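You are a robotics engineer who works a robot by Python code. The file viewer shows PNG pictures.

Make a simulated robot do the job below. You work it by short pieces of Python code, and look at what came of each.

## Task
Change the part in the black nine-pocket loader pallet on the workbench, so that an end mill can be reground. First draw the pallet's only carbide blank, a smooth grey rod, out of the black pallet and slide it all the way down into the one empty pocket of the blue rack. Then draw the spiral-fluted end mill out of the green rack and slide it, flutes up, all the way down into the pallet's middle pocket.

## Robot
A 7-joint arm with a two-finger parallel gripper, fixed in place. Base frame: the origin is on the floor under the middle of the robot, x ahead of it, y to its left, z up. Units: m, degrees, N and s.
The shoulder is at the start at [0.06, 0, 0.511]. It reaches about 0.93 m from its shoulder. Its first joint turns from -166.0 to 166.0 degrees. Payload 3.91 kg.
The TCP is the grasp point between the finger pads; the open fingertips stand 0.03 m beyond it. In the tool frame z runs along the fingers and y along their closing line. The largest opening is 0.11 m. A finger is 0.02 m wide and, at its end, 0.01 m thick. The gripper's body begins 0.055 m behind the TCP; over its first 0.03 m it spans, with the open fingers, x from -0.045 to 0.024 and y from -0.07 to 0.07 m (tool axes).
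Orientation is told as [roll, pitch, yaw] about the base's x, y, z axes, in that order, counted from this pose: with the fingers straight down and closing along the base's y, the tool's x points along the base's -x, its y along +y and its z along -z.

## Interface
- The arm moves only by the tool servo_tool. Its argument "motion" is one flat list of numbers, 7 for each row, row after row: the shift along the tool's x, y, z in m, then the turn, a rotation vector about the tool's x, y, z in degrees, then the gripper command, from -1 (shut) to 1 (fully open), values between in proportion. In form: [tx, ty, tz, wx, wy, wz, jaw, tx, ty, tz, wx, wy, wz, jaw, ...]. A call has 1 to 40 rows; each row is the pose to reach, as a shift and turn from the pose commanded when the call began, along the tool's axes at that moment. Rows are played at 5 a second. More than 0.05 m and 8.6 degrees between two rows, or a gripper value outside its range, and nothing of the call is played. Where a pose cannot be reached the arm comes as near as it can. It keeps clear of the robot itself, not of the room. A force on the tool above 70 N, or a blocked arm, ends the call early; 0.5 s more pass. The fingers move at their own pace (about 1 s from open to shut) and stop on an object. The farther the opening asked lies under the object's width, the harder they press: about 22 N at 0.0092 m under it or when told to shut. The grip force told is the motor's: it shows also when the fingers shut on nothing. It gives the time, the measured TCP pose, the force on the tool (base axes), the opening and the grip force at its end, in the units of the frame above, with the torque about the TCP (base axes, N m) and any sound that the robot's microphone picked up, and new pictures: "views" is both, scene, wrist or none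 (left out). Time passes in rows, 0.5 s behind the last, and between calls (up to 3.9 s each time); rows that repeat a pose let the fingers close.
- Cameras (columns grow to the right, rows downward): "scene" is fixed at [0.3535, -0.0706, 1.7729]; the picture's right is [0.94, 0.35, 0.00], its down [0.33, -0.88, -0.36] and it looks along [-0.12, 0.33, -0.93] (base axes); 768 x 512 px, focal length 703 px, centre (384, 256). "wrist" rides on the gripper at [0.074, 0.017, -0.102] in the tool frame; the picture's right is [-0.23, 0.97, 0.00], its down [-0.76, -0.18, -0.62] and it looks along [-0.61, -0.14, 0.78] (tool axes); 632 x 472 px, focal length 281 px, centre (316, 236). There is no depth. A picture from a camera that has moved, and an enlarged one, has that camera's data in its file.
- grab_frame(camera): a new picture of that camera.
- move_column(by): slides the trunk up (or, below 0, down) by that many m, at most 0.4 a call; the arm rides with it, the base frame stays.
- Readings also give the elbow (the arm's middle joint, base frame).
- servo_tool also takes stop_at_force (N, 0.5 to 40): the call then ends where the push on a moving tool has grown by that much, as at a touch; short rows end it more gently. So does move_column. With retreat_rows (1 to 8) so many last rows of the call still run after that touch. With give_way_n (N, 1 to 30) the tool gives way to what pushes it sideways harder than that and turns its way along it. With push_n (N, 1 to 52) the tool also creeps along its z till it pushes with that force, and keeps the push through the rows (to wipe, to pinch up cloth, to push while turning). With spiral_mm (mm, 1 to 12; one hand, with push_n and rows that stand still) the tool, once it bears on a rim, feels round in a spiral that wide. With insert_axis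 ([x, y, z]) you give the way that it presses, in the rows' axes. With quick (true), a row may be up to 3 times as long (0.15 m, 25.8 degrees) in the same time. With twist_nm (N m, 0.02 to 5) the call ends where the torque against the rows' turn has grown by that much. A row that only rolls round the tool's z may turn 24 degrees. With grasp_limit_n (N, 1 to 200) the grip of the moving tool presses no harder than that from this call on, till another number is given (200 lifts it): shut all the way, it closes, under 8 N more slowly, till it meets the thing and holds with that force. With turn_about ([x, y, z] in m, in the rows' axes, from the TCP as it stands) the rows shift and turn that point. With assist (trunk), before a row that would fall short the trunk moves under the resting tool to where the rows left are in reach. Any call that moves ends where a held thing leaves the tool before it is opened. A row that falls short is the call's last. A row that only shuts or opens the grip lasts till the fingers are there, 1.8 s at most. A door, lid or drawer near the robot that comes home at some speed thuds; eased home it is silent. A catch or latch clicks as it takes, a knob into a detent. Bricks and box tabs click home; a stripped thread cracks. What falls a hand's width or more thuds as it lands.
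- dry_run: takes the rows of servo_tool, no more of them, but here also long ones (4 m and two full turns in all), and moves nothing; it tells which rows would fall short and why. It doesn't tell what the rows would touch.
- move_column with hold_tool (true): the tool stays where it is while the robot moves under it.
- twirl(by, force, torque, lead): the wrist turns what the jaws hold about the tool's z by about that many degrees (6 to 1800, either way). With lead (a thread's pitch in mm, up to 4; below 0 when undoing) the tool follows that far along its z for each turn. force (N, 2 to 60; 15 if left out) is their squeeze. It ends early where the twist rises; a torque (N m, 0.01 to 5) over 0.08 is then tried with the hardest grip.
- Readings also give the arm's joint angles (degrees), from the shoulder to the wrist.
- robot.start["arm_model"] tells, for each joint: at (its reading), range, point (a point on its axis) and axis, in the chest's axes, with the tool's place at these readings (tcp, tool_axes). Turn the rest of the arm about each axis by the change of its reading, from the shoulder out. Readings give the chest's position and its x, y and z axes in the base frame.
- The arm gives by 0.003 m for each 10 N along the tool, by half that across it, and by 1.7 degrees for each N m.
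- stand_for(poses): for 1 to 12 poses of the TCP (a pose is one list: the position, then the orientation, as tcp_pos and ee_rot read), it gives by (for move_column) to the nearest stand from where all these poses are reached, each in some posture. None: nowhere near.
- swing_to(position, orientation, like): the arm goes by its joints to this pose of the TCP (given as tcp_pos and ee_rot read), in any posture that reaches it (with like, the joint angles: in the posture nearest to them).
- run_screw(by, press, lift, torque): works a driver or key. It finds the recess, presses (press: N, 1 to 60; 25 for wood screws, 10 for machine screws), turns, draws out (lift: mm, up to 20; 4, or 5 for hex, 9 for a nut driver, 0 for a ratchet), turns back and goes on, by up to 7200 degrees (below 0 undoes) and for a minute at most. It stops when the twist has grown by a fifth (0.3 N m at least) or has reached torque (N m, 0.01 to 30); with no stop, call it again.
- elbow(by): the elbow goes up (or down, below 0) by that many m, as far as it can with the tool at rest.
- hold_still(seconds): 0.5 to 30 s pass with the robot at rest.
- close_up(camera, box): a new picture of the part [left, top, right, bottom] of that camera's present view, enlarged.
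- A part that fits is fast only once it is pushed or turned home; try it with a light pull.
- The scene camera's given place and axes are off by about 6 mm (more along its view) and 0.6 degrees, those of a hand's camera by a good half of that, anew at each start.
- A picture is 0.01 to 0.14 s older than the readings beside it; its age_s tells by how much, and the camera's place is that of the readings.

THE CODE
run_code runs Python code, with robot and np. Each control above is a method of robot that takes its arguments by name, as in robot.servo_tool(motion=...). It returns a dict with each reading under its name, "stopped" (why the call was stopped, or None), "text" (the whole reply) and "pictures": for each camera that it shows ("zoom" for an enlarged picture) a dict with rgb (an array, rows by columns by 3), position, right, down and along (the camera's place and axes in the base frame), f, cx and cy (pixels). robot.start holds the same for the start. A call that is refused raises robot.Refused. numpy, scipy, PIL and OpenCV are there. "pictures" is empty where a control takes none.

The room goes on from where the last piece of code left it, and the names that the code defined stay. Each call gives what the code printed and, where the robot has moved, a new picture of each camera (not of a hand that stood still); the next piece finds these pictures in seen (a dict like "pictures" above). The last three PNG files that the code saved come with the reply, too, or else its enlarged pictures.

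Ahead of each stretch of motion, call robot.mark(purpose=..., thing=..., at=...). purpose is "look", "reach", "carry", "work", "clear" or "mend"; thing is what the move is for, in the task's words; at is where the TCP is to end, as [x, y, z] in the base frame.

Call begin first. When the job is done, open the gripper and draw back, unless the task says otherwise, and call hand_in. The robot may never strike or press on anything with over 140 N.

Request:
begin()

```text
The code runs in /workdir/runs/start0.
clock: 0.0
tcp_pos: [0.4463, -0.0517, 0.8308]
ee_rot: [-0.1, 0.2, 0.0]
ft_force: [-0.4, 0.4, 0.6]
moment: [0.0, -0.01, -0.02]
grip_width: 0.11
grasp_force: 0.0
joint angles: [1.6, 6.3, -7.2, 63.2, 0.8, 110.6, -8.5]
elbow: [0.1352, -0.0065, 0.8807]
trunk travel left (down, up): [-0.066, 0.124]
chest position: [0.0001, -0.0, 0.511]
chest axes: [[1.0, 0.0, -0.0014], [0.0, 1.0, -0.0009], [0.0014, 0.0009, 1.0]]
at 0 s; pictures: scene, wrist
```

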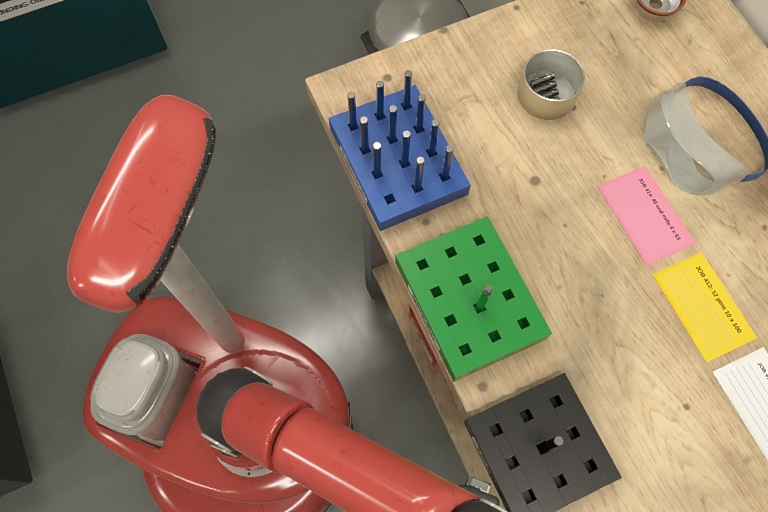

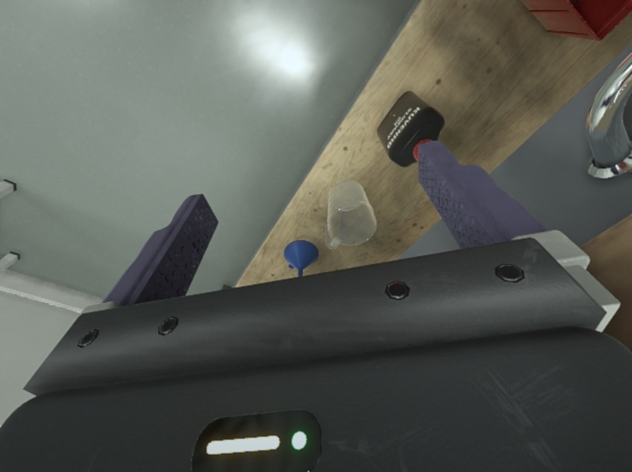

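```python
from PIL import Image
s=robot.start
for k,v in s.items():
    if k not in('pictures',): print(k,v)
for c,p in s['pictures'].items():
    print(c,{k:v for k,v in p.items() if k!='rgb'})
def zoom(cam,box,name):
    r=robot.close_up(camera=cam,box=box)
    p=r['pictures']['zoom']
    Image.fromarray(p['rgb']).save(name)
    print(name,p['rgb'].shape,{k:v for k,v in p.items() if k!='rgb'})
    return p
zb=zoom('scene',[310,60,490,240],'zb.png')
zg=zoom('scene',[385,205,565,385],'zg.png')
zk=zoom('scene',[455,352,635,512],'zk.png')
```

```text
stopped None
text clock: 0.0
tcp_pos: [0.4463, -0.0517, 0.8308]
ee_rot: [-0.1, 0.2, 0.0]
ft_force: [-0.4, 0.4, 0.6]
moment: [0.0, -0.01, -0.02]
grip_width: 0.11
grasp_force: 0.0
joint angles: [1.6, 6.3, -7.2, 63.2, 0.8, 110.6, -8.5]
elbow: [0.1352, -0.0065, 0.8807]
trunk travel left (down, up): [-0.066, 0.124]
chest position: [0.0001, -0.0, 0.511]
chest axes: [[1.0, 0.0, -0.0014], [0.0, 1.0, -0.0009], [0.0014, 0.0009, 1.0]]
clock 0.0
tcp_pos [0.4463, -0.0517, 0.8308]
ee_rot [-0.1, 0.2, 0.0]
ft_force [-0.4, 0.4, 0.6]
moment [0.0, -0.01, -0.02]
grip_width 0.11
grasp_force 0.0
joint angles [1.6, 6.3, -7.2, 63.2, 0.8, 110.6, -8.5]
elbow [0.1352, -0.0065, 0.8807]
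trunk travel left (down, up) [-0.066, 0.124]
chest position [0.0001, -0.0, 0.511]
chest axes [[1.0, 0.0, -0.0014], [0.0, 1.0, -0.0009], [0.0014, 0.0009, 1.0]]
arm_model {'at': [1.64, 6.25, -7.16, 63.16, 0.84, 110.61, -8.46], 'range': [[-164.0, 164.0], [-84.0, 118.0], [-147.0, 147.0], [2.0, 147.0], [-164.0, 164.0], [-115.0, 115.0], [-172.0, 172.0]], 'point': [[0.0595, -0.0003, -0.1672], [0.0593, -0.0004, 0.0003], [0.0714, -0.0009, 0.112], [0.1369, -0.0077, 0.3685], [0.226, -0.0205, 0.4431], [0.4434, -0.0529, 0.5262], [0.4435, -0.0529, 0.4562]], 'axis': [[0.0014, 0.0009, -1.0], [0.0286, 0.9996, 0.0009], [0.1075, -0.004, 0.9942], [0.1522, 0.9883, -0.0125], [0.9252, -0.138, 0.3535], [0.1471, 0.9891, 0.0012], [0.0018, 0.0009, -1.0]], 'slides': [False, False, False, False, False, False, False], 'tcp': [0.4438, -0.0528, 0.3212], 'tool_axes': [[-1.0, 0.0, -0.0018], [0.0, 1.0, 0.0009], [0.0018, 0.0009, -1.0]]}
scene {'position': array([ 0.3535, -0.0706,  1.7729]), 'right': array([0.9371, 0.3492, 0.    ]), 'down': array([ 0.3263, -0.8756, -0.3561]), 'along': array([-0.1244,  0.3337, -0.9344]), 'f': 703.4, 'cx': 384.0, 'cy': 256.0, 'age_s': 0.044}
wrist {'position': array([ 0.3724, -0.0336,  0.9333]), 'right': array([2.286e-01, 9.735e-01, 3.000e-04]), 'down': array([ 0.7614, -0.179 ,  0.623 ]), 'along': array([ 0.6065, -0.1423, -0.7822]), 'f': 280.6, 'cx': 316.0, 'cy': 236.0, 'age_s': 0.021}
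zb.png (512, 768, 3) {'position': array([ 0.3535, -0.0706,  1.7729]), 'right': array([0.9371, 0.3492, 0.    ]), 'down': array([ 0.3263, -0.8756, -0.3561]), 'along': array([-0.1244,  0.3337, -0.9344]), 'f': 2000.7, 'cx': 338.5, 'cy': 557.5, 'age_s': 0.044}
zg.png (512, 768, 3) {'position': array([ 0.3535, -0.0706,  1.7729]), 'right': array([0.9371, 0.3492, 0.    ]), 'down': array([ 0.3263, -0.8756, -0.3561]), 'along': array([-0.1244,  0.3337, -0.9344]), 'f': 2000.7, 'cx': 125.2, 'cy': 145.1, 'age_s': 0.044}
zk.png (512, 768, 3) {'position': array([ 0.3535, -0.0706,  1.7729]), 'right': array([0.9371, 0.3492, 0.    ]), 'down': array([ 0.3263, -0.8756, -0.3561]), 'along': array([-0.1244,  0.3337, -0.9344]), 'f': 2250.7, 'cx': -131.2, 'cy': -307.2, 'age_s': 0.044}
at 0 s; pictures: zb.png, zg.png, zk.png
```

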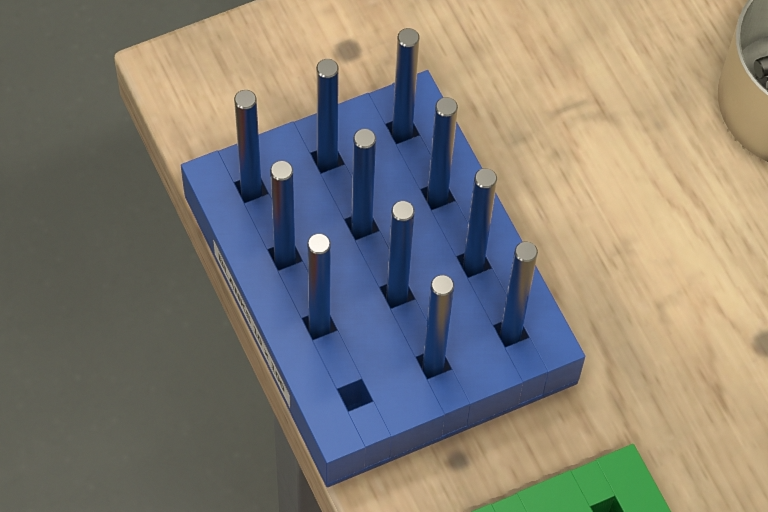

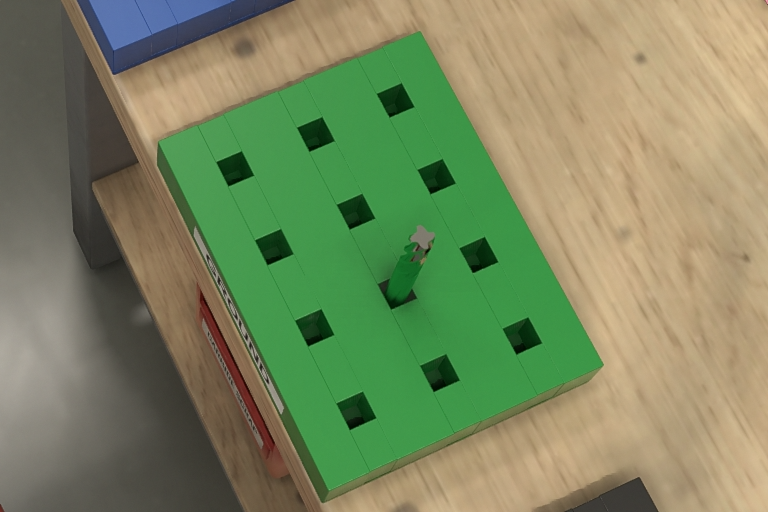

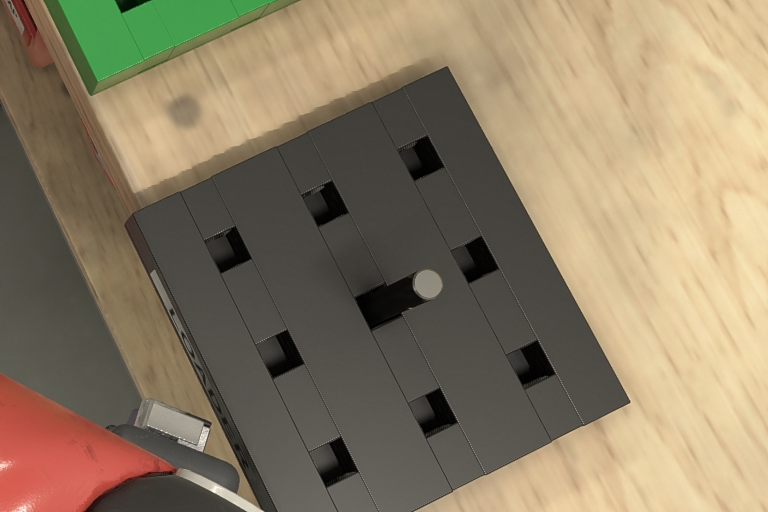

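```python
zk2=zoom('scene',[500,400,600,485],'zk2.png')
zg2=zoom('scene',[440,255,540,340],'zg2.png')
zb2=zoom('scene',[350,140,460,232],'zb2.png')
```

```text
zk2.png (512, 768, 3) {'position': array([ 0.3535, -0.0706,  1.7729]), 'right': array([0.9371, 0.3492, 0.    ]), 'down': array([ 0.3263, -0.8756, -0.3561]), 'along': array([-0.1244,  0.3337, -0.9344]), 'f': 4236.7, 'cx': -615.9, 'cy': -867.4, 'age_s': 0.044}
zg2.png (512, 768, 3) {'position': array([ 0.3535, -0.0706,  1.7729]), 'right': array([0.9371, 0.3492, 0.    ]), 'down': array([ 0.3263, -0.8756, -0.3561]), 'along': array([-0.1244,  0.3337, -0.9344]), 'f': 4236.7, 'cx': -254.5, 'cy': 6.0, 'age_s': 0.044}
zb2.png (512, 768, 3) {'position': array([ 0.3535, -0.0706,  1.7729]), 'right': array([0.9371, 0.3492, 0.    ]), 'down': array([ 0.3263, -0.8756, -0.3561]), 'along': array([-0.1244,  0.3337, -0.9344]), 'f': 3914.3, 'cx': 267.1, 'cy': 645.6, 'age_s': 0.044}
at 0 s; pictures: zk2.png, zg2.png, zb2.png
```

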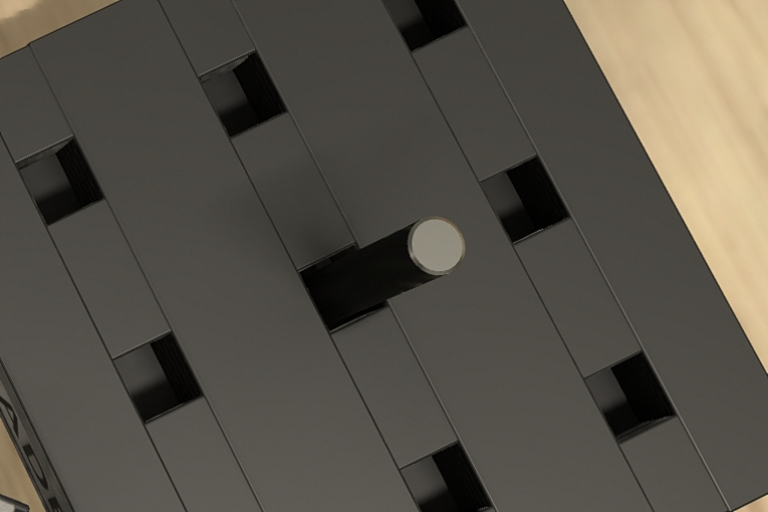

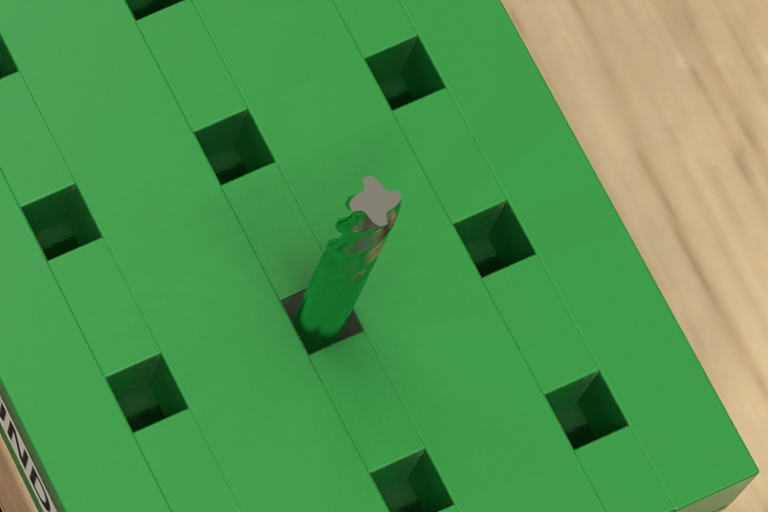

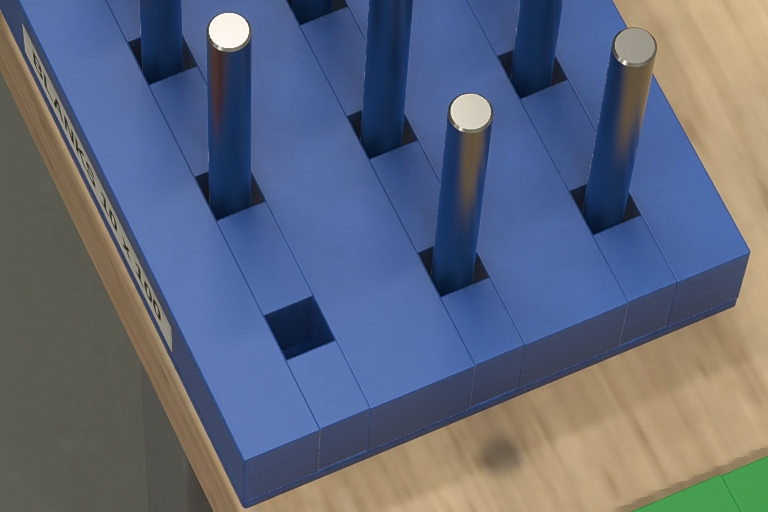

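```python
def ray(p,u,v):
    d=np.array(p['along'])+np.array(p['right'])*(u-p['cx'])/p['f']+np.array(p['down'])*(v-p['cy'])/p['f']
    return np.array(p['position']),d
def atz(p,u,v,z):
    o,d=ray(p,u,v); return o+d*(z-o[2])/d[2]
def proj(p,X):
    X=np.array(X,float)-p['position']
    a=X@p['along']
    return np.stack([p['cx']+p['f']*(X@p['right'])/a,p['cy']+p['f']*(X@p['down'])/a],-1)
S0=s['pictures']['scene'];W0=s['pictures']['wrist']
for z in [0.6,0.65,0.7,0.72,0.75,0.8]:
    print(z,atz(zb,115,55,z).round(3),atz(zk,128,215,z).round(3),'|',atz(W0,421,0,z).round(3),atz(W0,237,283,z).round(3))
Image.fromarray(W0['rgb']).resize((1264,944),Image.LANCZOS).save('w0.png')
Image.fromarray(S0['rgb']).resize((1536,1024),Image.LANCZOS).save('s0.png')
```

```text
0.6 [-0.078  0.644  0.6  ] [0.422 0.126 0.6  ] | [0.386 0.061 0.6  ] [ 0.702 -0.253  0.6  ]
0.65 [-0.06   0.613  0.65 ] [0.419 0.118 0.65 ] | [0.384 0.047 0.65 ] [ 0.652 -0.22   0.65 ]
0.7 [-0.041  0.583  0.7  ] [0.416 0.11  0.7  ] | [0.382 0.033 0.7  ] [ 0.603 -0.187  0.7  ]
0.72 [-0.034  0.571  0.72 ] [0.415 0.106 0.72 ] | [0.381 0.027 0.72 ] [ 0.583 -0.174  0.72 ]
0.75 [-0.023  0.552  0.75 ] [0.413 0.101 0.75 ] | [0.38  0.019 0.75 ] [ 0.553 -0.154  0.75 ]
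0.8 [-0.005  0.522  0.8  ] [0.41  0.093 0.8  ] | [0.378 0.004 0.8  ] [ 0.504 -0.121  0.8  ]
at 0 s; pictures: w0.png, s0.png
```

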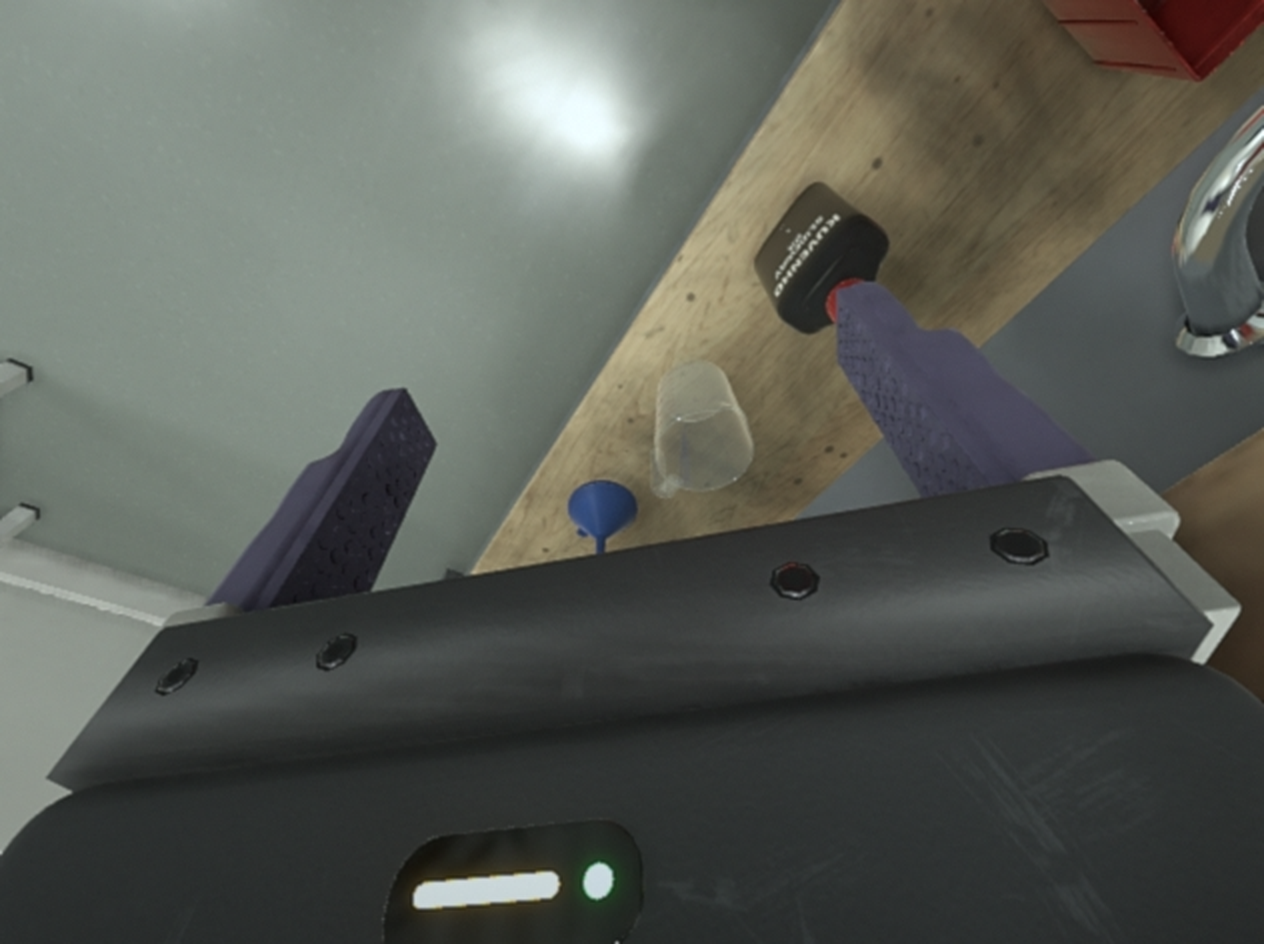

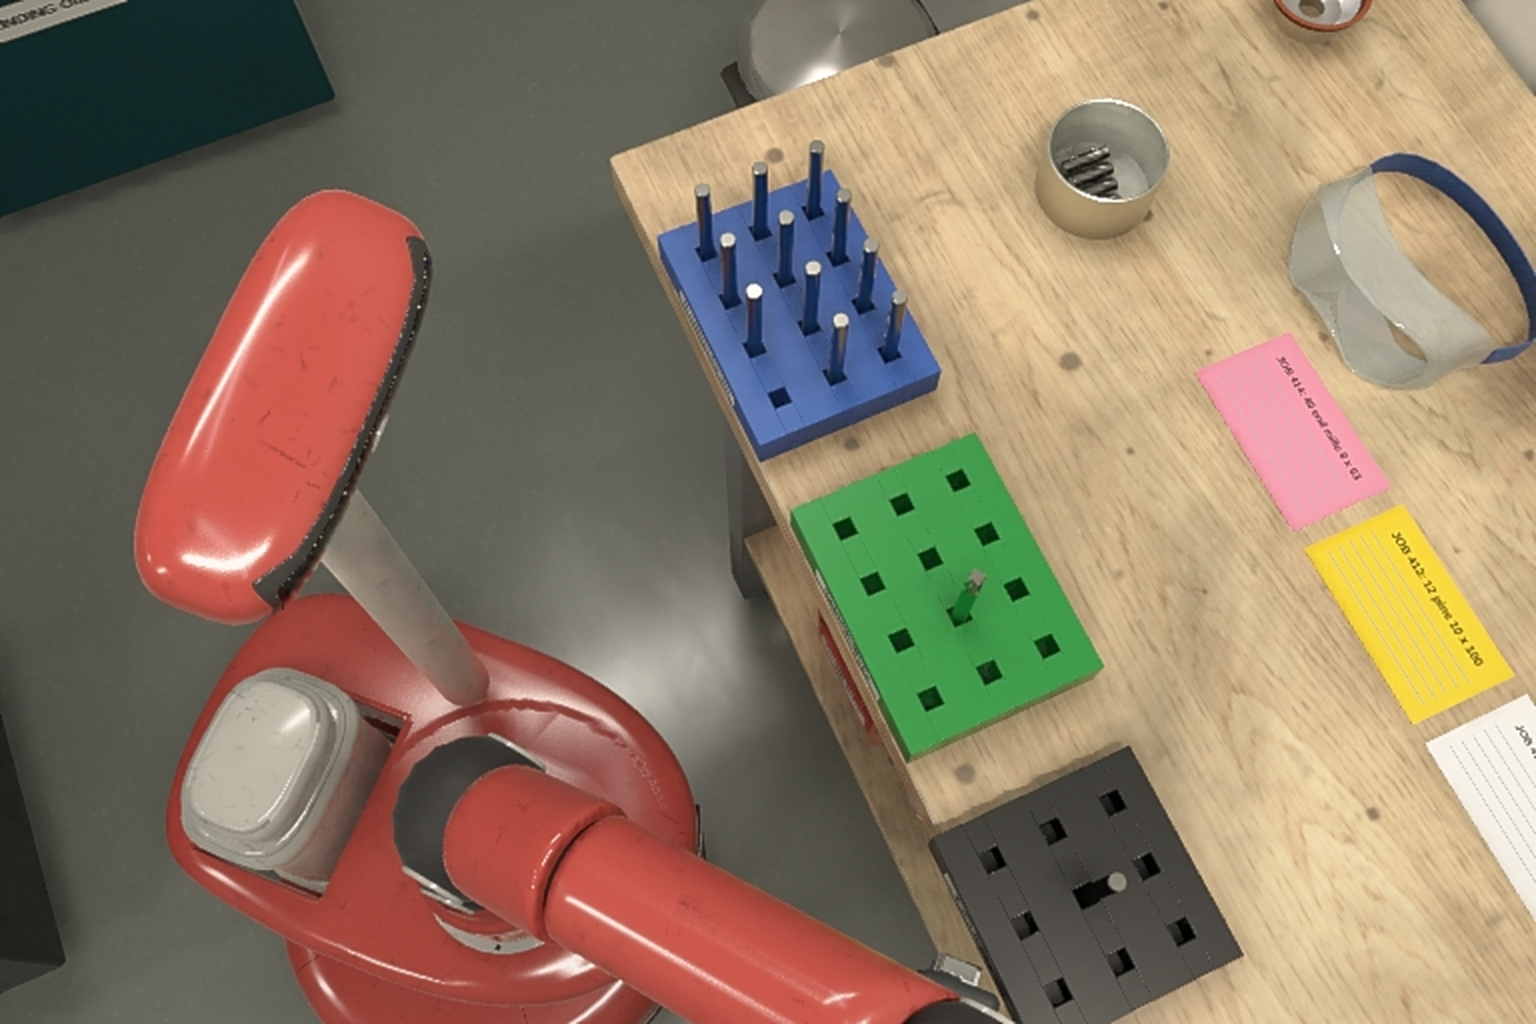

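```python
def vert_h(p,base,u,v):
    o,d=ray(p,u,v)
    # closest approach between ray and vertical through base
    t=((base[:2]-o[:2])@d[:2])/(d[:2]@d[:2]); X=o+t*d
    return X[2],np.linalg.norm(X[:2]-base[:2])
for z in [0.9,0.93,0.95,0.97]:
    c=atz(zb2,245,459,z)
    pk=[atz(zb2,u,v,z) for u,v in [(264,314),(312,296),(335,340),(286,360)]]
    b=atz(zb2,454,264,z)
    zt,e=vert_h(zb2,b,470.5,112)
    dia=np.linalg.norm(atz(zb2,448,114,zt)-atz(zb2,493.5,114,zt))
    print(z,'corner',c.round(4),'plate',vert_h(zb2,c,245,501)[0]-z,'bench',vert_h(zb2,c,245,508)[0]-z,'rod',zt-z,e,'dia',dia)
    print('   pocket',np.mean(pk,0).round(4),[np.linalg.norm(pk[i]-pk[i-1]).round(4) for i in range(4)],'pitch',np.linalg.norm(b-np.mean(pk,0)))
    pk=[atz(zk2,u,v,z) for u,v in [(298,270),(355,242),(388,304),(330,333)]]
    b=np.mean(pk,0);zt,e=vert_h(zk2,b,437,245)
    print('   black',b.round(4),[np.linalg.norm(pk[i]-pk[i-1]).round(4) for i in range(4)],zt-z,e,np.linalg.norm(atz(zk2,407,246,zt)-atz(zk2,466,246,zt)))
    pk=[atz(zg2,u,v,z) for u,v in [(280,301),(364,330)]]
    b=np.mean(pk,0);zt,e=vert_h(zg2,b,375,201)
    print('   green',b.round(4),zt-z,e)
zh=zoom('scene',[420,430,540,512],'zh.png')
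zl=zoom('scene',[360,260,480,370],'zl.png')
zw=zoom('wrist',[432,40,632,340],'zw.png')
```

```text
0.9 corner [0.2153 0.2847 0.9   ] plate -0.026127353594898928 bench -0.03061280916127007 rod 0.07797675462577636 0.00030754543226788164 dia 0.010429203304165717
   pocket [0.2154 0.3225 0.9   ] [np.float64(0.0136), np.float64(0.0128), np.float64(0.0132), np.float64(0.0132)] pitch 0.04215344118497714
   black [0.5029 0.0767 0.9   ] [np.float64(0.0133), np.float64(0.013), np.float64(0.0133), np.float64(0.0133)] 0.08007648096253062 0.00048112975568424544 0.01074078688386096
   green [0.378  0.2177 0.9   ] 0.07901004058451988 0.0004470572260547785
0.93 corner [0.2201 0.2725 0.93  ] plate -0.025229403534356876 bench -0.029560702075878575 rod 0.07529683408645538 0.00029697564996980584 dia 0.01007077038043454
   pocket [0.2202 0.309  0.93  ] [np.float64(0.0131), np.float64(0.0124), np.float64(0.0128), np.float64(0.0128)] pitch 0.04070470337360205
   black [0.4978 0.0717 0.93  ] [np.float64(0.0129), np.float64(0.0126), np.float64(0.0128), np.float64(0.0128)] 0.07732439661280444 0.00046459419299606296 0.01037164539398134
   green [0.3771 0.2078 0.93  ] 0.07629460786881859 0.00043169267480997007
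0.95 corner [0.2232 0.2644 0.95  ] plate -0.024630770160662396 bench -0.02885929735228432 rod 0.07351022039357469 0.0002899291284376563 dia 0.00983181509794711
   pocket [0.2233 0.3    0.95  ] [np.float64(0.0128), np.float64(0.0121), np.float64(0.0125), np.float64(0.0125)] pitch 0.03973887816601866
   black [0.4944 0.0683 0.95  ] [np.float64(0.0126), np.float64(0.0123), np.float64(0.0125), np.float64(0.0125)] 0.0754896737129871 0.00045357048453728094 0.01012555106739506
   green [0.3766 0.2012 0.95  ] 0.07448431939168487 0.0004214496406466786
0.97 corner [0.2264 0.2562 0.97  ] plate -0.024032136786968028 bench -0.028157892628690395 rod 0.07172360670069389 0.0002828826069056149 dia 0.00959285981545961
   pocket [0.2265 0.291  0.97  ] [np.float64(0.0125), np.float64(0.0118), np.float64(0.0122), np.float64(0.0122)] pitch 0.03877305295843527
   black [0.4909 0.0649 0.97  ] [np.float64(0.0123), np.float64(0.012), np.float64(0.0122), np.float64(0.0122)] 0.07365495081316986 0.00044254677607847995 0.009879456740808718
   green [0.376  0.1946 0.97  ] 0.07267403091455038 0.00041120660648342815
zh.png (512, 768, 3) {'position': array([ 0.3535, -0.0706,  1.7729]), 'right': array([0.9371, 0.3492, 0.    ]), 'down': array([ 0.3263, -0.8756, -0.3561]), 'along': array([-0.1244,  0.3337, -0.9344]), 'f': 4391.7, 'cx': -215.4, 'cy': -1086.4, 'age_s': 0.044}
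zl.png (512, 768, 3) {'position': array([ 0.3535, -0.0706,  1.7729]), 'right': array([0.9371, 0.3492, 0.    ]), 'down': array([ 0.3263, -0.8756, -0.3561]), 'along': array([-0.1244,  0.3337, -0.9344]), 'f': 3273.8, 'cx': 216.4, 'cy': -18.6, 'age_s': 0.044}
zw.png (472, 632, 3) {'position': array([ 0.3724, -0.0336,  0.9333]), 'right': array([2.286e-01, 9.735e-01, 3.000e-04]), 'down': array([ 0.7614, -0.179 ,  0.623 ]), 'along': array([ 0.6065, -0.1423, -0.7822]), 'f': 441.4, 'cx': 134.8, 'cy': 308.4, 'age_s': 0.021}
at 0 s; pictures: zh.png, zl.png, zw.png
```

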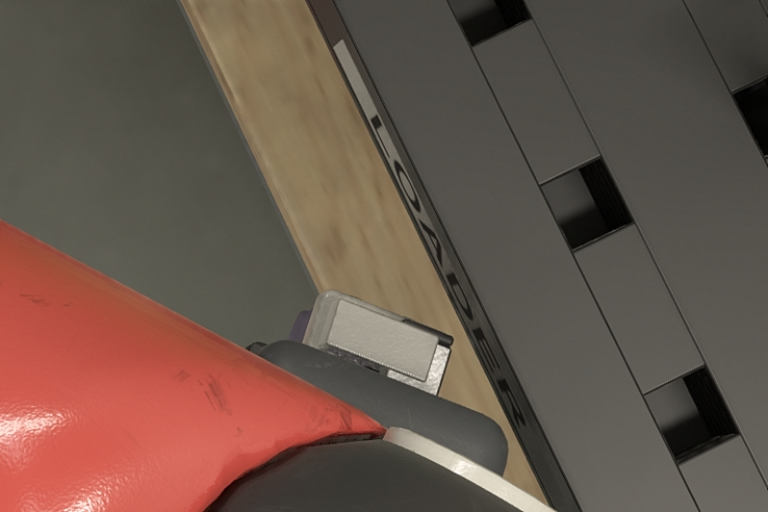

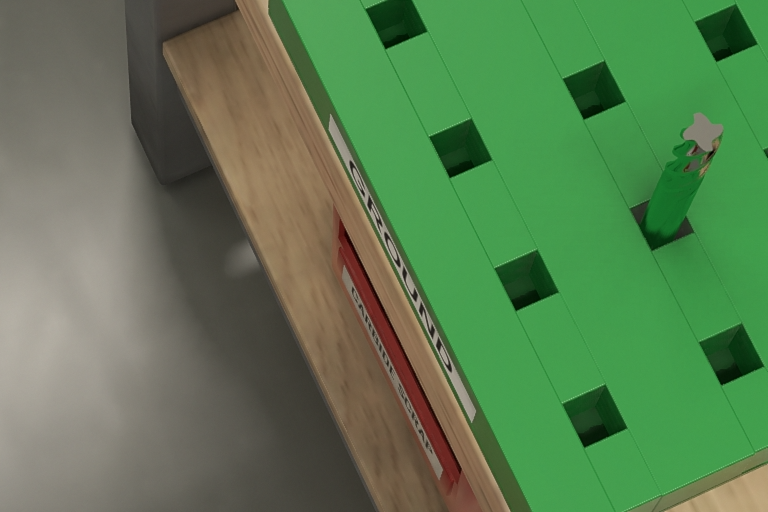

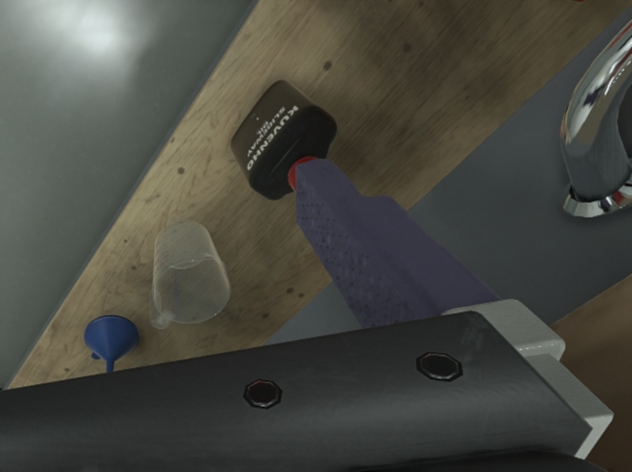

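```python
from scipy.spatial.transform import Rotation as Ro, Slerp
R0=np.diag([-1.,1,-1])
def RR(rpy): return Ro.from_euler('xyz',rpy,degrees=True).as_matrix()@R0
last=s
def cur(): return np.array(last['tcp_pos']),RR(last['ee_rot'])
def rows_from(poses,base=None):
    p0,Rc=base or cur(); m=[]
    for p,R,w in poses:
        m+=list(Rc.T@(np.array(p)-p0))+list(Ro.from_matrix(Rc.T@R).as_rotvec(degrees=True))+[float(np.clip(w/0.055-1,-1,1))]
    return [float(x) for x in m]
ZR=0.94
K=np.mean([atz(zk2,u,v,ZR) for u,v in [(298,270),(355,242),(388,304),(330,333)]],0)
B=np.mean([atz(zb2,u,v,ZR) for u,v in [(264,314),(312,296),(335,340),(286,360)]],0)
G=np.mean([atz(zg2,u,v,ZR) for u,v in [(280,301),(364,330)]],0)
print(K,B,G)
e0=atz(zb,115,55,0.91);e1=atz(zk,126,222,0.91);e2=atz(zh,548,512,0.91)
ed=(e2-e0)/np.linalg.norm(e2-e0);n=np.array([-ed[1],ed[0],0]);print(e0,e1,e2,n,np.degrees(np.arctan2(n[1],n[0])))
print([(X-e0)@n for X in (K,B,G,cur()[0])])
up=np.array([0,0,1.])
for th in [45,50,55,60]:
  for yb in [48,58]:
    P=[(cur()[0]-0.05*n+0.03*up,[0,-5,0]),(K-0.11*n+0.09*up,[0,-th,25]),(K+0.06*up,[0,-th,25]),(K+0.105*up,[0,-th,25]),(G-0.07*n+0.105*up,[0,-th,40]),(B+0.1*up,[0,-th,yb]),(B+0.06*up,[0,-th,yb]),(B+0.07*up-0.04*n,[0,-th,yb]),(G+0.04*up,[0,-th,38])]
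    r=robot.dry_run(motion=rows_from([(p,RR(o),0.04) for p,o in P]))
    print(th,yb,r['text'])
    print(robot.stand_for(poses=[[float(x) for x in list(p)+o] for p,o in P])['text'])
```

```text
[0.4960735  0.06998905 0.94      ] [0.22175109 0.30446525 0.94      ] [0.37686115 0.20453065 0.94      ]
[0.03585807 0.45493339 0.91      ] [0.40385166 0.07155537 0.91      ] [ 0.48103173 -0.00919337  0.91      ] [0.72168868 0.69221778 0.        ] 43.8059225091536
[np.float64(0.0656669529725729), np.float64(0.030000166247694367), np.float64(0.07276483315980857), np.float64(-0.05448934402149511)]
45 48 would fall short: row 4, 5 (row 4: the arm is stretched; short by 0.021 m and 0.0 degrees; another posture of the arm reaches the last pose; with assist the robot looks for a place from which the rows are in reach)
by: None
45 58 would fall short: row 4, 5 (row 4: the arm is stretched; short by 0.021 m and 0.0 degrees; another posture of the arm reaches the last pose; with assist the robot looks for a place from which the rows are in reach)
by: None
50 48 would fall short: row 5, 6, 7, 8, 9 (row 5: joint 4 at its end (1 is at the shoulder); short by 0.164 m and 14.0 degrees; another posture of the arm reaches the last pose; with assist the robot looks for a place from which the rows are in reach)
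by: None
50 58 would fall short: row 5, 6, 7, 8, 9 (row 5: joint 4 at its end (1 is at the shoulder); short by 0.164 m and 14.0 degrees; another posture of the arm reaches the last pose; with assist the robot looks for a place from which the rows are in reach)
by: 0.1
55 48 would fall short: row 8 (row 8: the arm would meet the robot's body; short by 0.027 m and 0.0 degrees; another posture of the arm reaches the last pose; with assist the robot looks for a place from which the rows are in reach)
by: None
55 58 every row is in reach
by: 0.1
60 48 would fall short: row 8 (row 8: the arm would meet the robot's body; short by 0.037 m and 0.0 degrees; another posture of the arm reaches the last pose; with assist the robot looks for a place from which the rows are in reach)
by: None
60 58 every row is in reach
by: 0.1
at 0 s; pictures: scene, wrist
```

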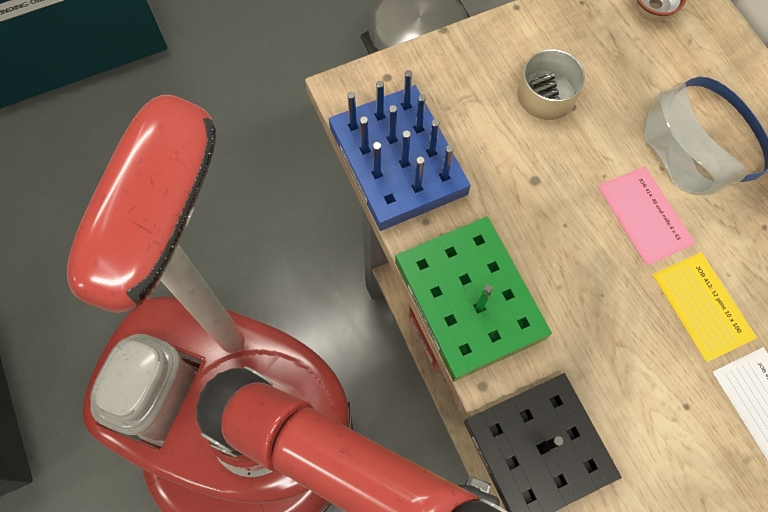

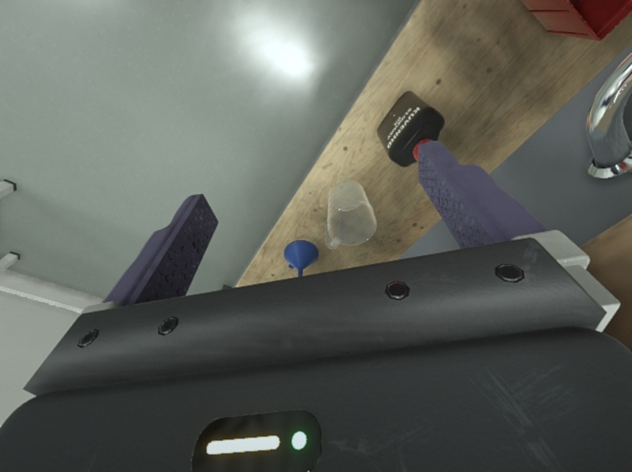

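```python
from scipy.special import comb
def bez(P,t):
    P=np.array(P,float);k=len(P)-1
    return sum(comb(k,i)*t**i*(1-t)**(k-i)*P[i] for i in range(k+1))
def ease(t): return 0.5-0.5*np.cos(np.pi*np.clip(t,0,1))
def az(y): return np.array([np.cos(np.radians(y)),np.sin(np.radians(y)),0])
TH=60;YK=30
def path(ctrl,R1,N,w0,w1,Rs=None,wspan=(0,0.5)):
    Rs=cur()[1] if Rs is None else Rs
    sl=Slerp([0,1],Ro.from_matrix([Rs,R1]));out=[]
    for i in range(1,N+1):
        t=ease(i/N)
        out.append((bez(ctrl,t),sl(t).as_matrix(),w0+(w1-w0)*np.clip((i/N-wspan[0])/(wspan[1]-wspan[0]),0,1)))
    return out
def hand_pts(p,R,w):
    L=[(x,sg*(w/2+y),0.03) for x in(-.01,.01) for sg in(-1,1) for y in(0,.01)]
    L+=[(x,y,z) for x in(-.045,.024) for y in(-.07,.07) for z in(-.055,-.085)]
    L+=[(0.074+a,0.017+b,-0.102+c) for a in(-.025,.025) for b in(-.04,.04) for c in(-.025,.025)]
    return p+np.array(L)@R.T
p0,Rc=cur()
pre=K-0.08*az(YK);pre[2]=1.02
pl=path([p0,p0-0.045*n+0.02*up,np.r_[(pre-0.065*az(YK))[:2],1.02],pre],RR([0,-TH,YK]),16,0.11,0.04)
for p,R,w in [(p0,Rc,0.11)]+pl:
    H=hand_pts(p,R,w);d=(H-e0)@n
    dist=np.hypot(np.maximum(-d,0),np.maximum(H[:,2]-0.94,0))
    print(p.round(3),'fing',d[:8].max().round(3),H[:8,2].min().round(3),'body',d[8:16].max().round(3),'clear',dist[:8].min().round(3),dist[8:].min().round(3))
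print(robot.dry_run(motion=rows_from(pl))['text'])
```

```text
[ 0.446 -0.052  0.831] fing -0.002 0.801 body 0.027 clear 0.002 0.0
[ 0.445 -0.053  0.831] fing -0.007 0.801 body 0.025 clear 0.007 0.0
[ 0.443 -0.055  0.834] fing -0.013 0.803 body 0.019 clear 0.013 0.0
[ 0.438 -0.057  0.839] fing -0.02 0.807 body 0.011 clear 0.02 0.0
[ 0.432 -0.059  0.848] fing -0.028 0.815 body 0.001 clear 0.028 0.0
[ 0.424 -0.058  0.863] fing -0.034 0.829 body -0.009 clear 0.034 0.009
[ 0.416 -0.053  0.883] fing -0.039 0.849 body -0.019 clear 0.039 0.023
[ 0.409 -0.046  0.907] fing -0.04 0.873 body -0.027 clear 0.04 0.048
[ 0.403 -0.035  0.933] fing -0.038 0.9 body -0.032 clear 0.038 0.075
[ 0.4   -0.022  0.959] fing -0.031 0.926 body -0.035 clear 0.031 0.1
[ 0.4   -0.009  0.981] fing -0.021 0.95 body -0.036 clear 0.034 0.108
[0.403 0.003 0.998] fing -0.011 0.969 body -0.034 clear 0.04 0.113
[0.408 0.013 1.01 ] fing 0.0 0.983 body -0.03 clear 0.046 0.113
[0.415 0.021 1.017] fing 0.01 0.991 body -0.027 clear 0.052 0.111
[0.421 0.026 1.019] fing 0.018 0.995 body -0.023 clear 0.055 0.107
[0.425 0.029 1.02 ] fing 0.023 0.996 body -0.021 clear 0.056 0.103
[0.427 0.03  1.02 ] fing 0.025 0.996 body -0.02 clear 0.056 0.102
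every row is in reach
at 0 s; pictures: scene, wrist
```

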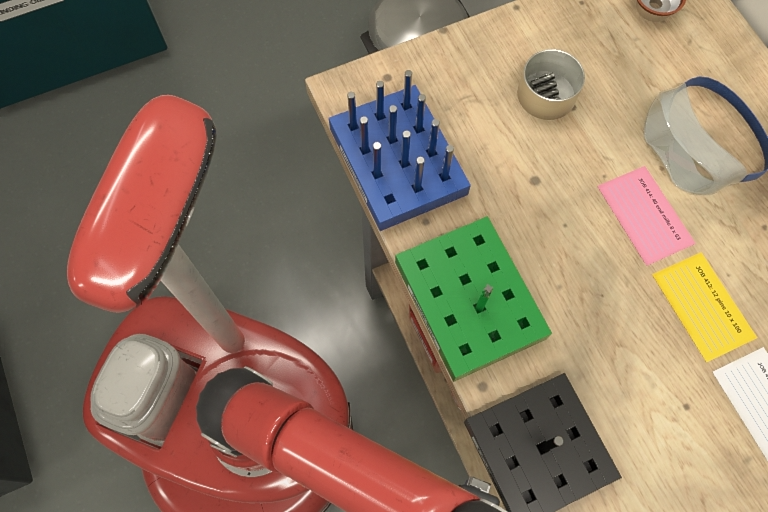

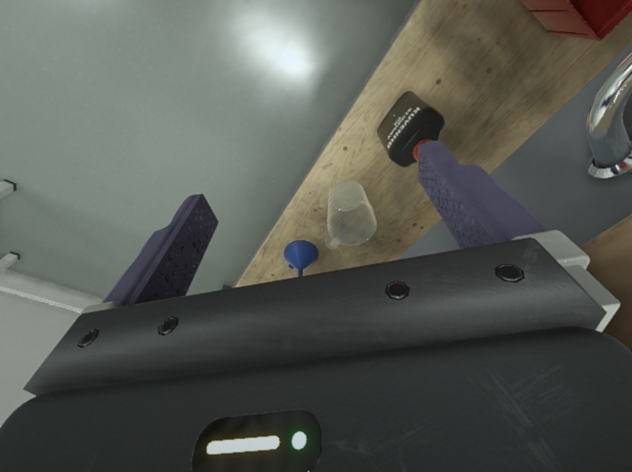

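```python
def go(pl,**kw):
    global last
    r=robot.servo_tool(motion=rows_from(pl),**kw)
    last=r; print(r['text']); return r
pl=path([p0,p0-0.06*n+0.005*up,np.r_[(pre-0.065*az(YK))[:2],1.02],pre],RR([0,-TH,YK]),16,0.11,0.04)
print(robot.dry_run(motion=rows_from(pl))['text'])
robot.mark(purpose='reach',thing='carbide blank in the black pallet',at=[float(x) for x in pre])
r=go(pl)
```

```text
every row is in reach
clock: 4.0
tcp_pos: [0.4234, 0.03, 1.02]
ee_rot: [-0.1, -60.2, 29.9]
ft_force: [-0.1, -0.2, 0.1]
moment: [0.0, 0.01, 0.04]
grip_width: 0.0398
grasp_force: 0.0
joint angles: [-1.1, -11.7, -11.0, 64.7, 33.2, 76.9, -32.8]
elbow: [0.0213, -0.008, 0.8844]
joints allow a turn about the tool's z of: [210.0, -140.0]
trunk travel left (down, up): [-0.066, 0.124]
chest position: [0.0001, 0.0012, 0.5105]
chest axes: [[1.0, 0.0, -0.0003], [0.0, 1.0, -0.0009], [0.0003, 0.0009, 1.0]]
at 4 s; pictures: scene, wrist
```

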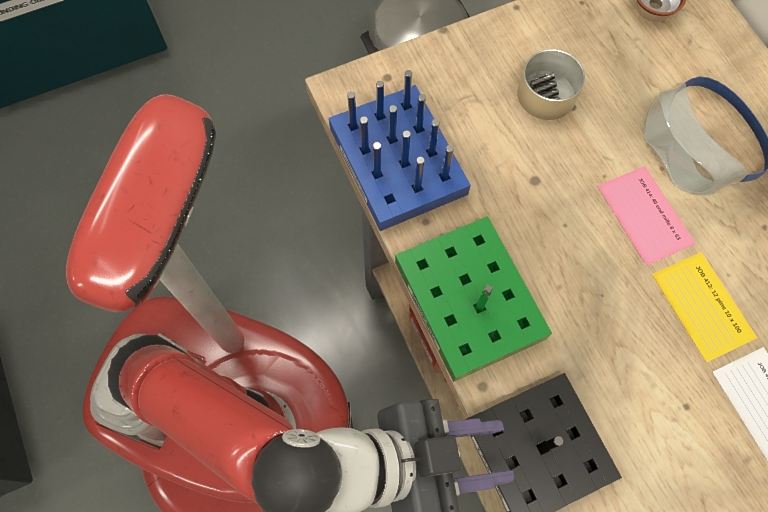

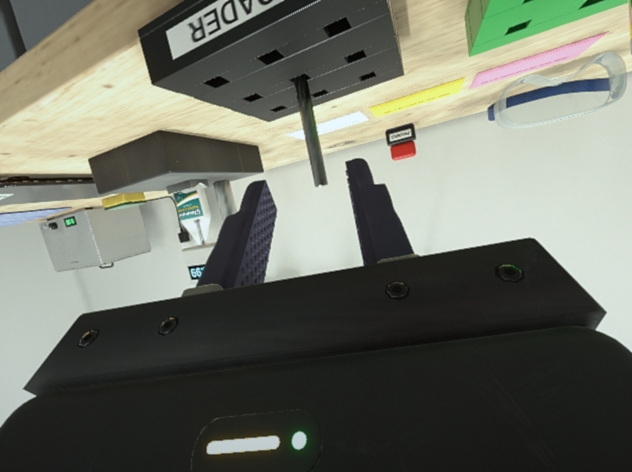

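```python
S1=seen['scene'];W1=seen['wrist'];T1=cur()
w1a=zoom('wrist',[230,60,400,215],'w1a.png')
w1b=zoom('wrist',[130,0,420,200],'w1b.png')
s1a=zoom('scene',[435,400,590,505],'s1a.png')
```

```text
w1a.png (472, 632, 3) {'position': array([ 0.3073, -0.0158,  1.0057]), 'right': array([-0.3877,  0.9004,  0.1971]), 'down': array([-0.054 , -0.2355,  0.9704]), 'along': array([0.9202, 0.3656, 0.1399]), 'f': 854.4, 'cx': 319.0, 'cy': 535.9, 'age_s': 0.031}
w1b.png (472, 632, 3) {'position': array([ 0.3073, -0.0158,  1.0057]), 'right': array([-0.3877,  0.9004,  0.1971]), 'down': array([-0.054 , -0.2355,  0.9704]), 'along': array([0.9202, 0.3656, 0.1399]), 'f': 611.5, 'cx': 405.4, 'cy': 514.3, 'age_s': 0.031}
s1a.png (512, 768, 3) {'position': array([ 0.3535, -0.0706,  1.7729]), 'right': array([0.9371, 0.3492, 0.    ]), 'down': array([ 0.3263, -0.8756, -0.3561]), 'along': array([-0.1244,  0.3337, -0.9344]), 'f': 3429.7, 'cx': -242.6, 'cy': -702.2, 'age_s': 0.021}
at 4 s; pictures: w1a.png, w1b.png, s1a.png
```

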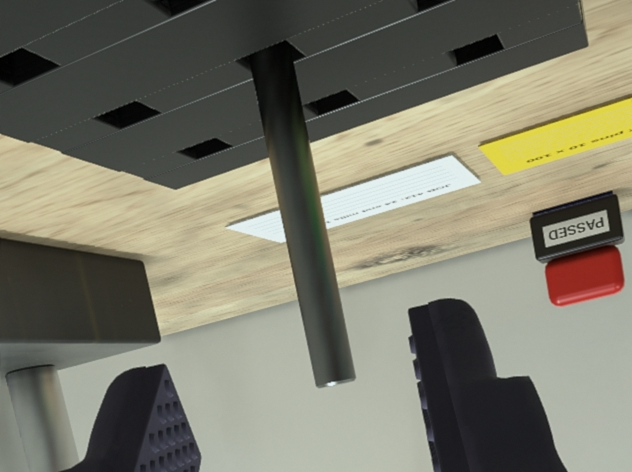

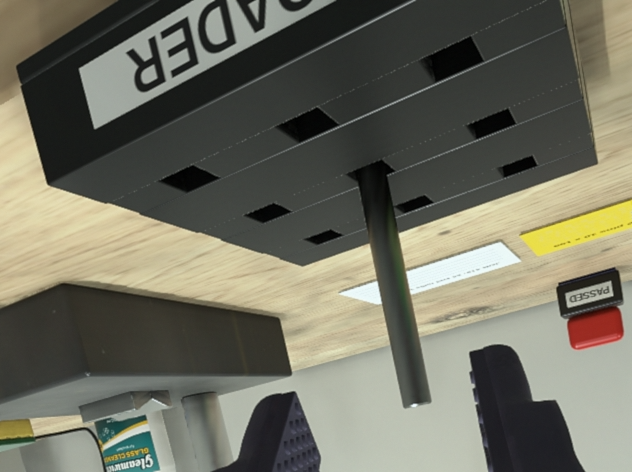

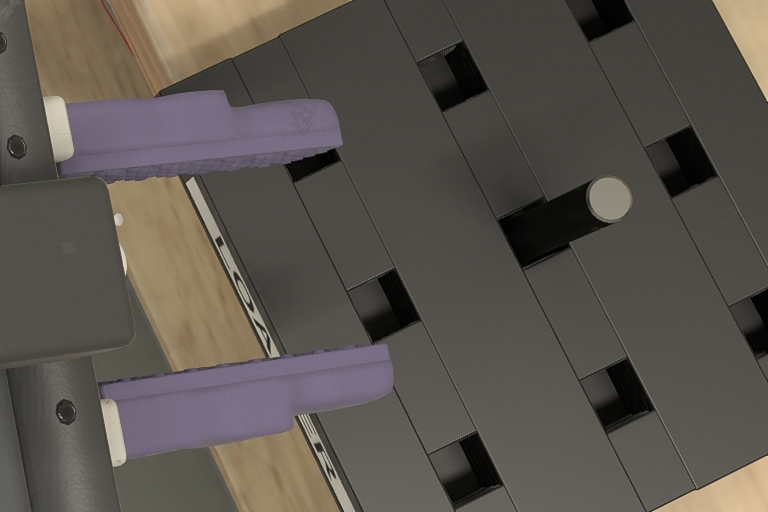

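```python
def tri(*obs):
    A=np.zeros((3,3));b=np.zeros(3);L=[]
    for p,u,v in obs:
        o,d=ray(p,u,v);d=d/np.linalg.norm(d);M=np.eye(3)-np.outer(d,d);A+=M;b+=M@o;L.append((M,o))
    X=np.linalg.solve(A,b);return X,[float(np.linalg.norm(M@(X-o)).round(4)) for M,o in L]
def tool(X,T): return T[1].T@(X-T[0])
for nm,o in {'top':[(s1a,609.5,199.5),(w1a,336,383)],'mid':[(zk2,342.7,287.2),(w1a,271,59)],'fl':[(zk,227,248.5),(w1b,453,59)],'br':[(zk,531,364),(w1a,204,149)],'bl':[(zk,421,157),(w1a,476,50)],'fr':[(zk,333,461),(w1b,189,178.5)],'tipR':[(s1a,388,345),(w1a,201,458)]}.items():
    X,e=tri(*o);print(nm,X.round(4),e,tool(X,T1).round(4))
for x in(-.01,.01):
  for y in(-.02,.02):
    X=T1[0]+T1[1]@[x,y,0.03];print(x,y,proj(s1a,X).round(1),proj(w1a,X).round(1))
T0=(p0,Rc)
for x in(-.01,.01):
  for y in(-.055,.055):
    X=T0[0]+T0[1]@[x,y,0.03];print(x,y,(proj(W0,X)*2).round(1))
```

```text
top [0.4995 0.0727 0.9995] [0.0002, 0.0002] [-0.0256 -0.0008  0.086 ]
mid [0.4988 0.0724 0.9243] [0.0002, 0.0002] [ 0.04   -0.0006  0.1226]
fl [0.4412 0.0727 0.9239] [0.0005, 0.0005] [0.0651 0.0283 0.0795]
br [0.5563 0.0722 0.9242] [0.0002, 0.0002] [ 0.0154 -0.0294  0.1659]
bl [0.4995 0.1302 0.9235] [0.0006, 0.0006] [0.0261 0.0492 0.1484]
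fr [0.4983 0.0152 0.9244] [0.0, 0.0] [ 0.0543 -0.05    0.0976]
tipR [0.4614 0.0252 1.0095] [0.0003, 0.0003] [-0.0061 -0.023   0.0318]
-0.01 -0.02 [390.1 327.1] [220.4 477.8]
-0.01 0.02 [348.1 137.4] [435.3 435.6]
0.01 -0.02 [331.7 341. ] [185.6 383.8]
0.01 0.02 [291.6 155. ] [417.8 334.2]
-0.01 -0.055 [454.6 452.9]
-0.01 0.055 [838.7 376.5]
0.01 -0.055 [423.6 395.5]
0.01 0.055 [838.3 305.8]
at 4 s; pictures: none, as the robot has not moved
```

```python
dW=np.array([-0.0037,0.0022,-0.0018])
corr=T1[1]@dW;print(corr)
Ktop=np.array([0.4993,0.0726,0.9995])+corr;print(Ktop)
RK=RR([0,-TH,YK])
gK=Ktop-0.023*up-0.010*RK[:,2];print(gK)
c=cur()[0]
pl=path([c,gK],RK,8,0.04,0.03,wspan=(0.3,1))
robot.mark(purpose='reach',thing='carbide blank in the black pallet',at=[float(x) for x in gK])
r=go(pl)
T2=cur()
w2a=zoom('wrist',[210,40,420,290],'w2a.png')
s2a=zoom('scene',[500,400,600,485],'s2a.png')
```

```text
[-0.00085537  0.00204955  0.00410338]
[0.49844463 0.07464955 1.00360338]
[0.49094463 0.07031942 0.98560338]
clock: 5.8
tcp_pos: [0.4914, 0.0714, 0.9855]
ee_rot: [-0.1, -59.8, 30.6]
ft_force: [-0.2, 0.9, 0.1]
moment: [-0.01, 0.0, 0.02]
grip_width: 0.0297
grasp_force: 0.0
joint angles: [-3.0, -6.5, -5.8, 67.2, 30.4, 67.4, -31.6]
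elbow: [0.0563, -0.0039, 0.8885]
joints allow a turn about the tool's z of: [200.0, -140.0]
trunk travel left (down, up): [-0.066, 0.124]
chest position: [0.0004, 0.0013, 0.5105]
chest axes: [[1.0, 0.0, -0.0007], [0.0, 1.0, -0.0011], [0.0007, 0.0011, 1.0]]
w2a.png (472, 632, 3) {'position': array([0.376 , 0.0222, 0.9722]), 'right': array([-0.3941,  0.8984,  0.1942]), 'down': array([-0.047 , -0.2307,  0.9719]), 'along': array([0.9179, 0.3739, 0.1331]), 'f': 529.7, 'cx': 317.9, 'cy': 370.0, 'age_s': 0.021}
s2a.png (512, 768, 3) {'position': array([ 0.3535, -0.0706,  1.7729]), 'right': array([0.9371, 0.3492, 0.    ]), 'down': array([ 0.3263, -0.8756, -0.3561]), 'along': array([-0.1244,  0.3337, -0.9344]), 'f': 4236.7, 'cx': -615.9, 'cy': -867.4, 'age_s': 0.044}
at 6 s; pictures: scene, wrist, w2a.png, s2a.png
```

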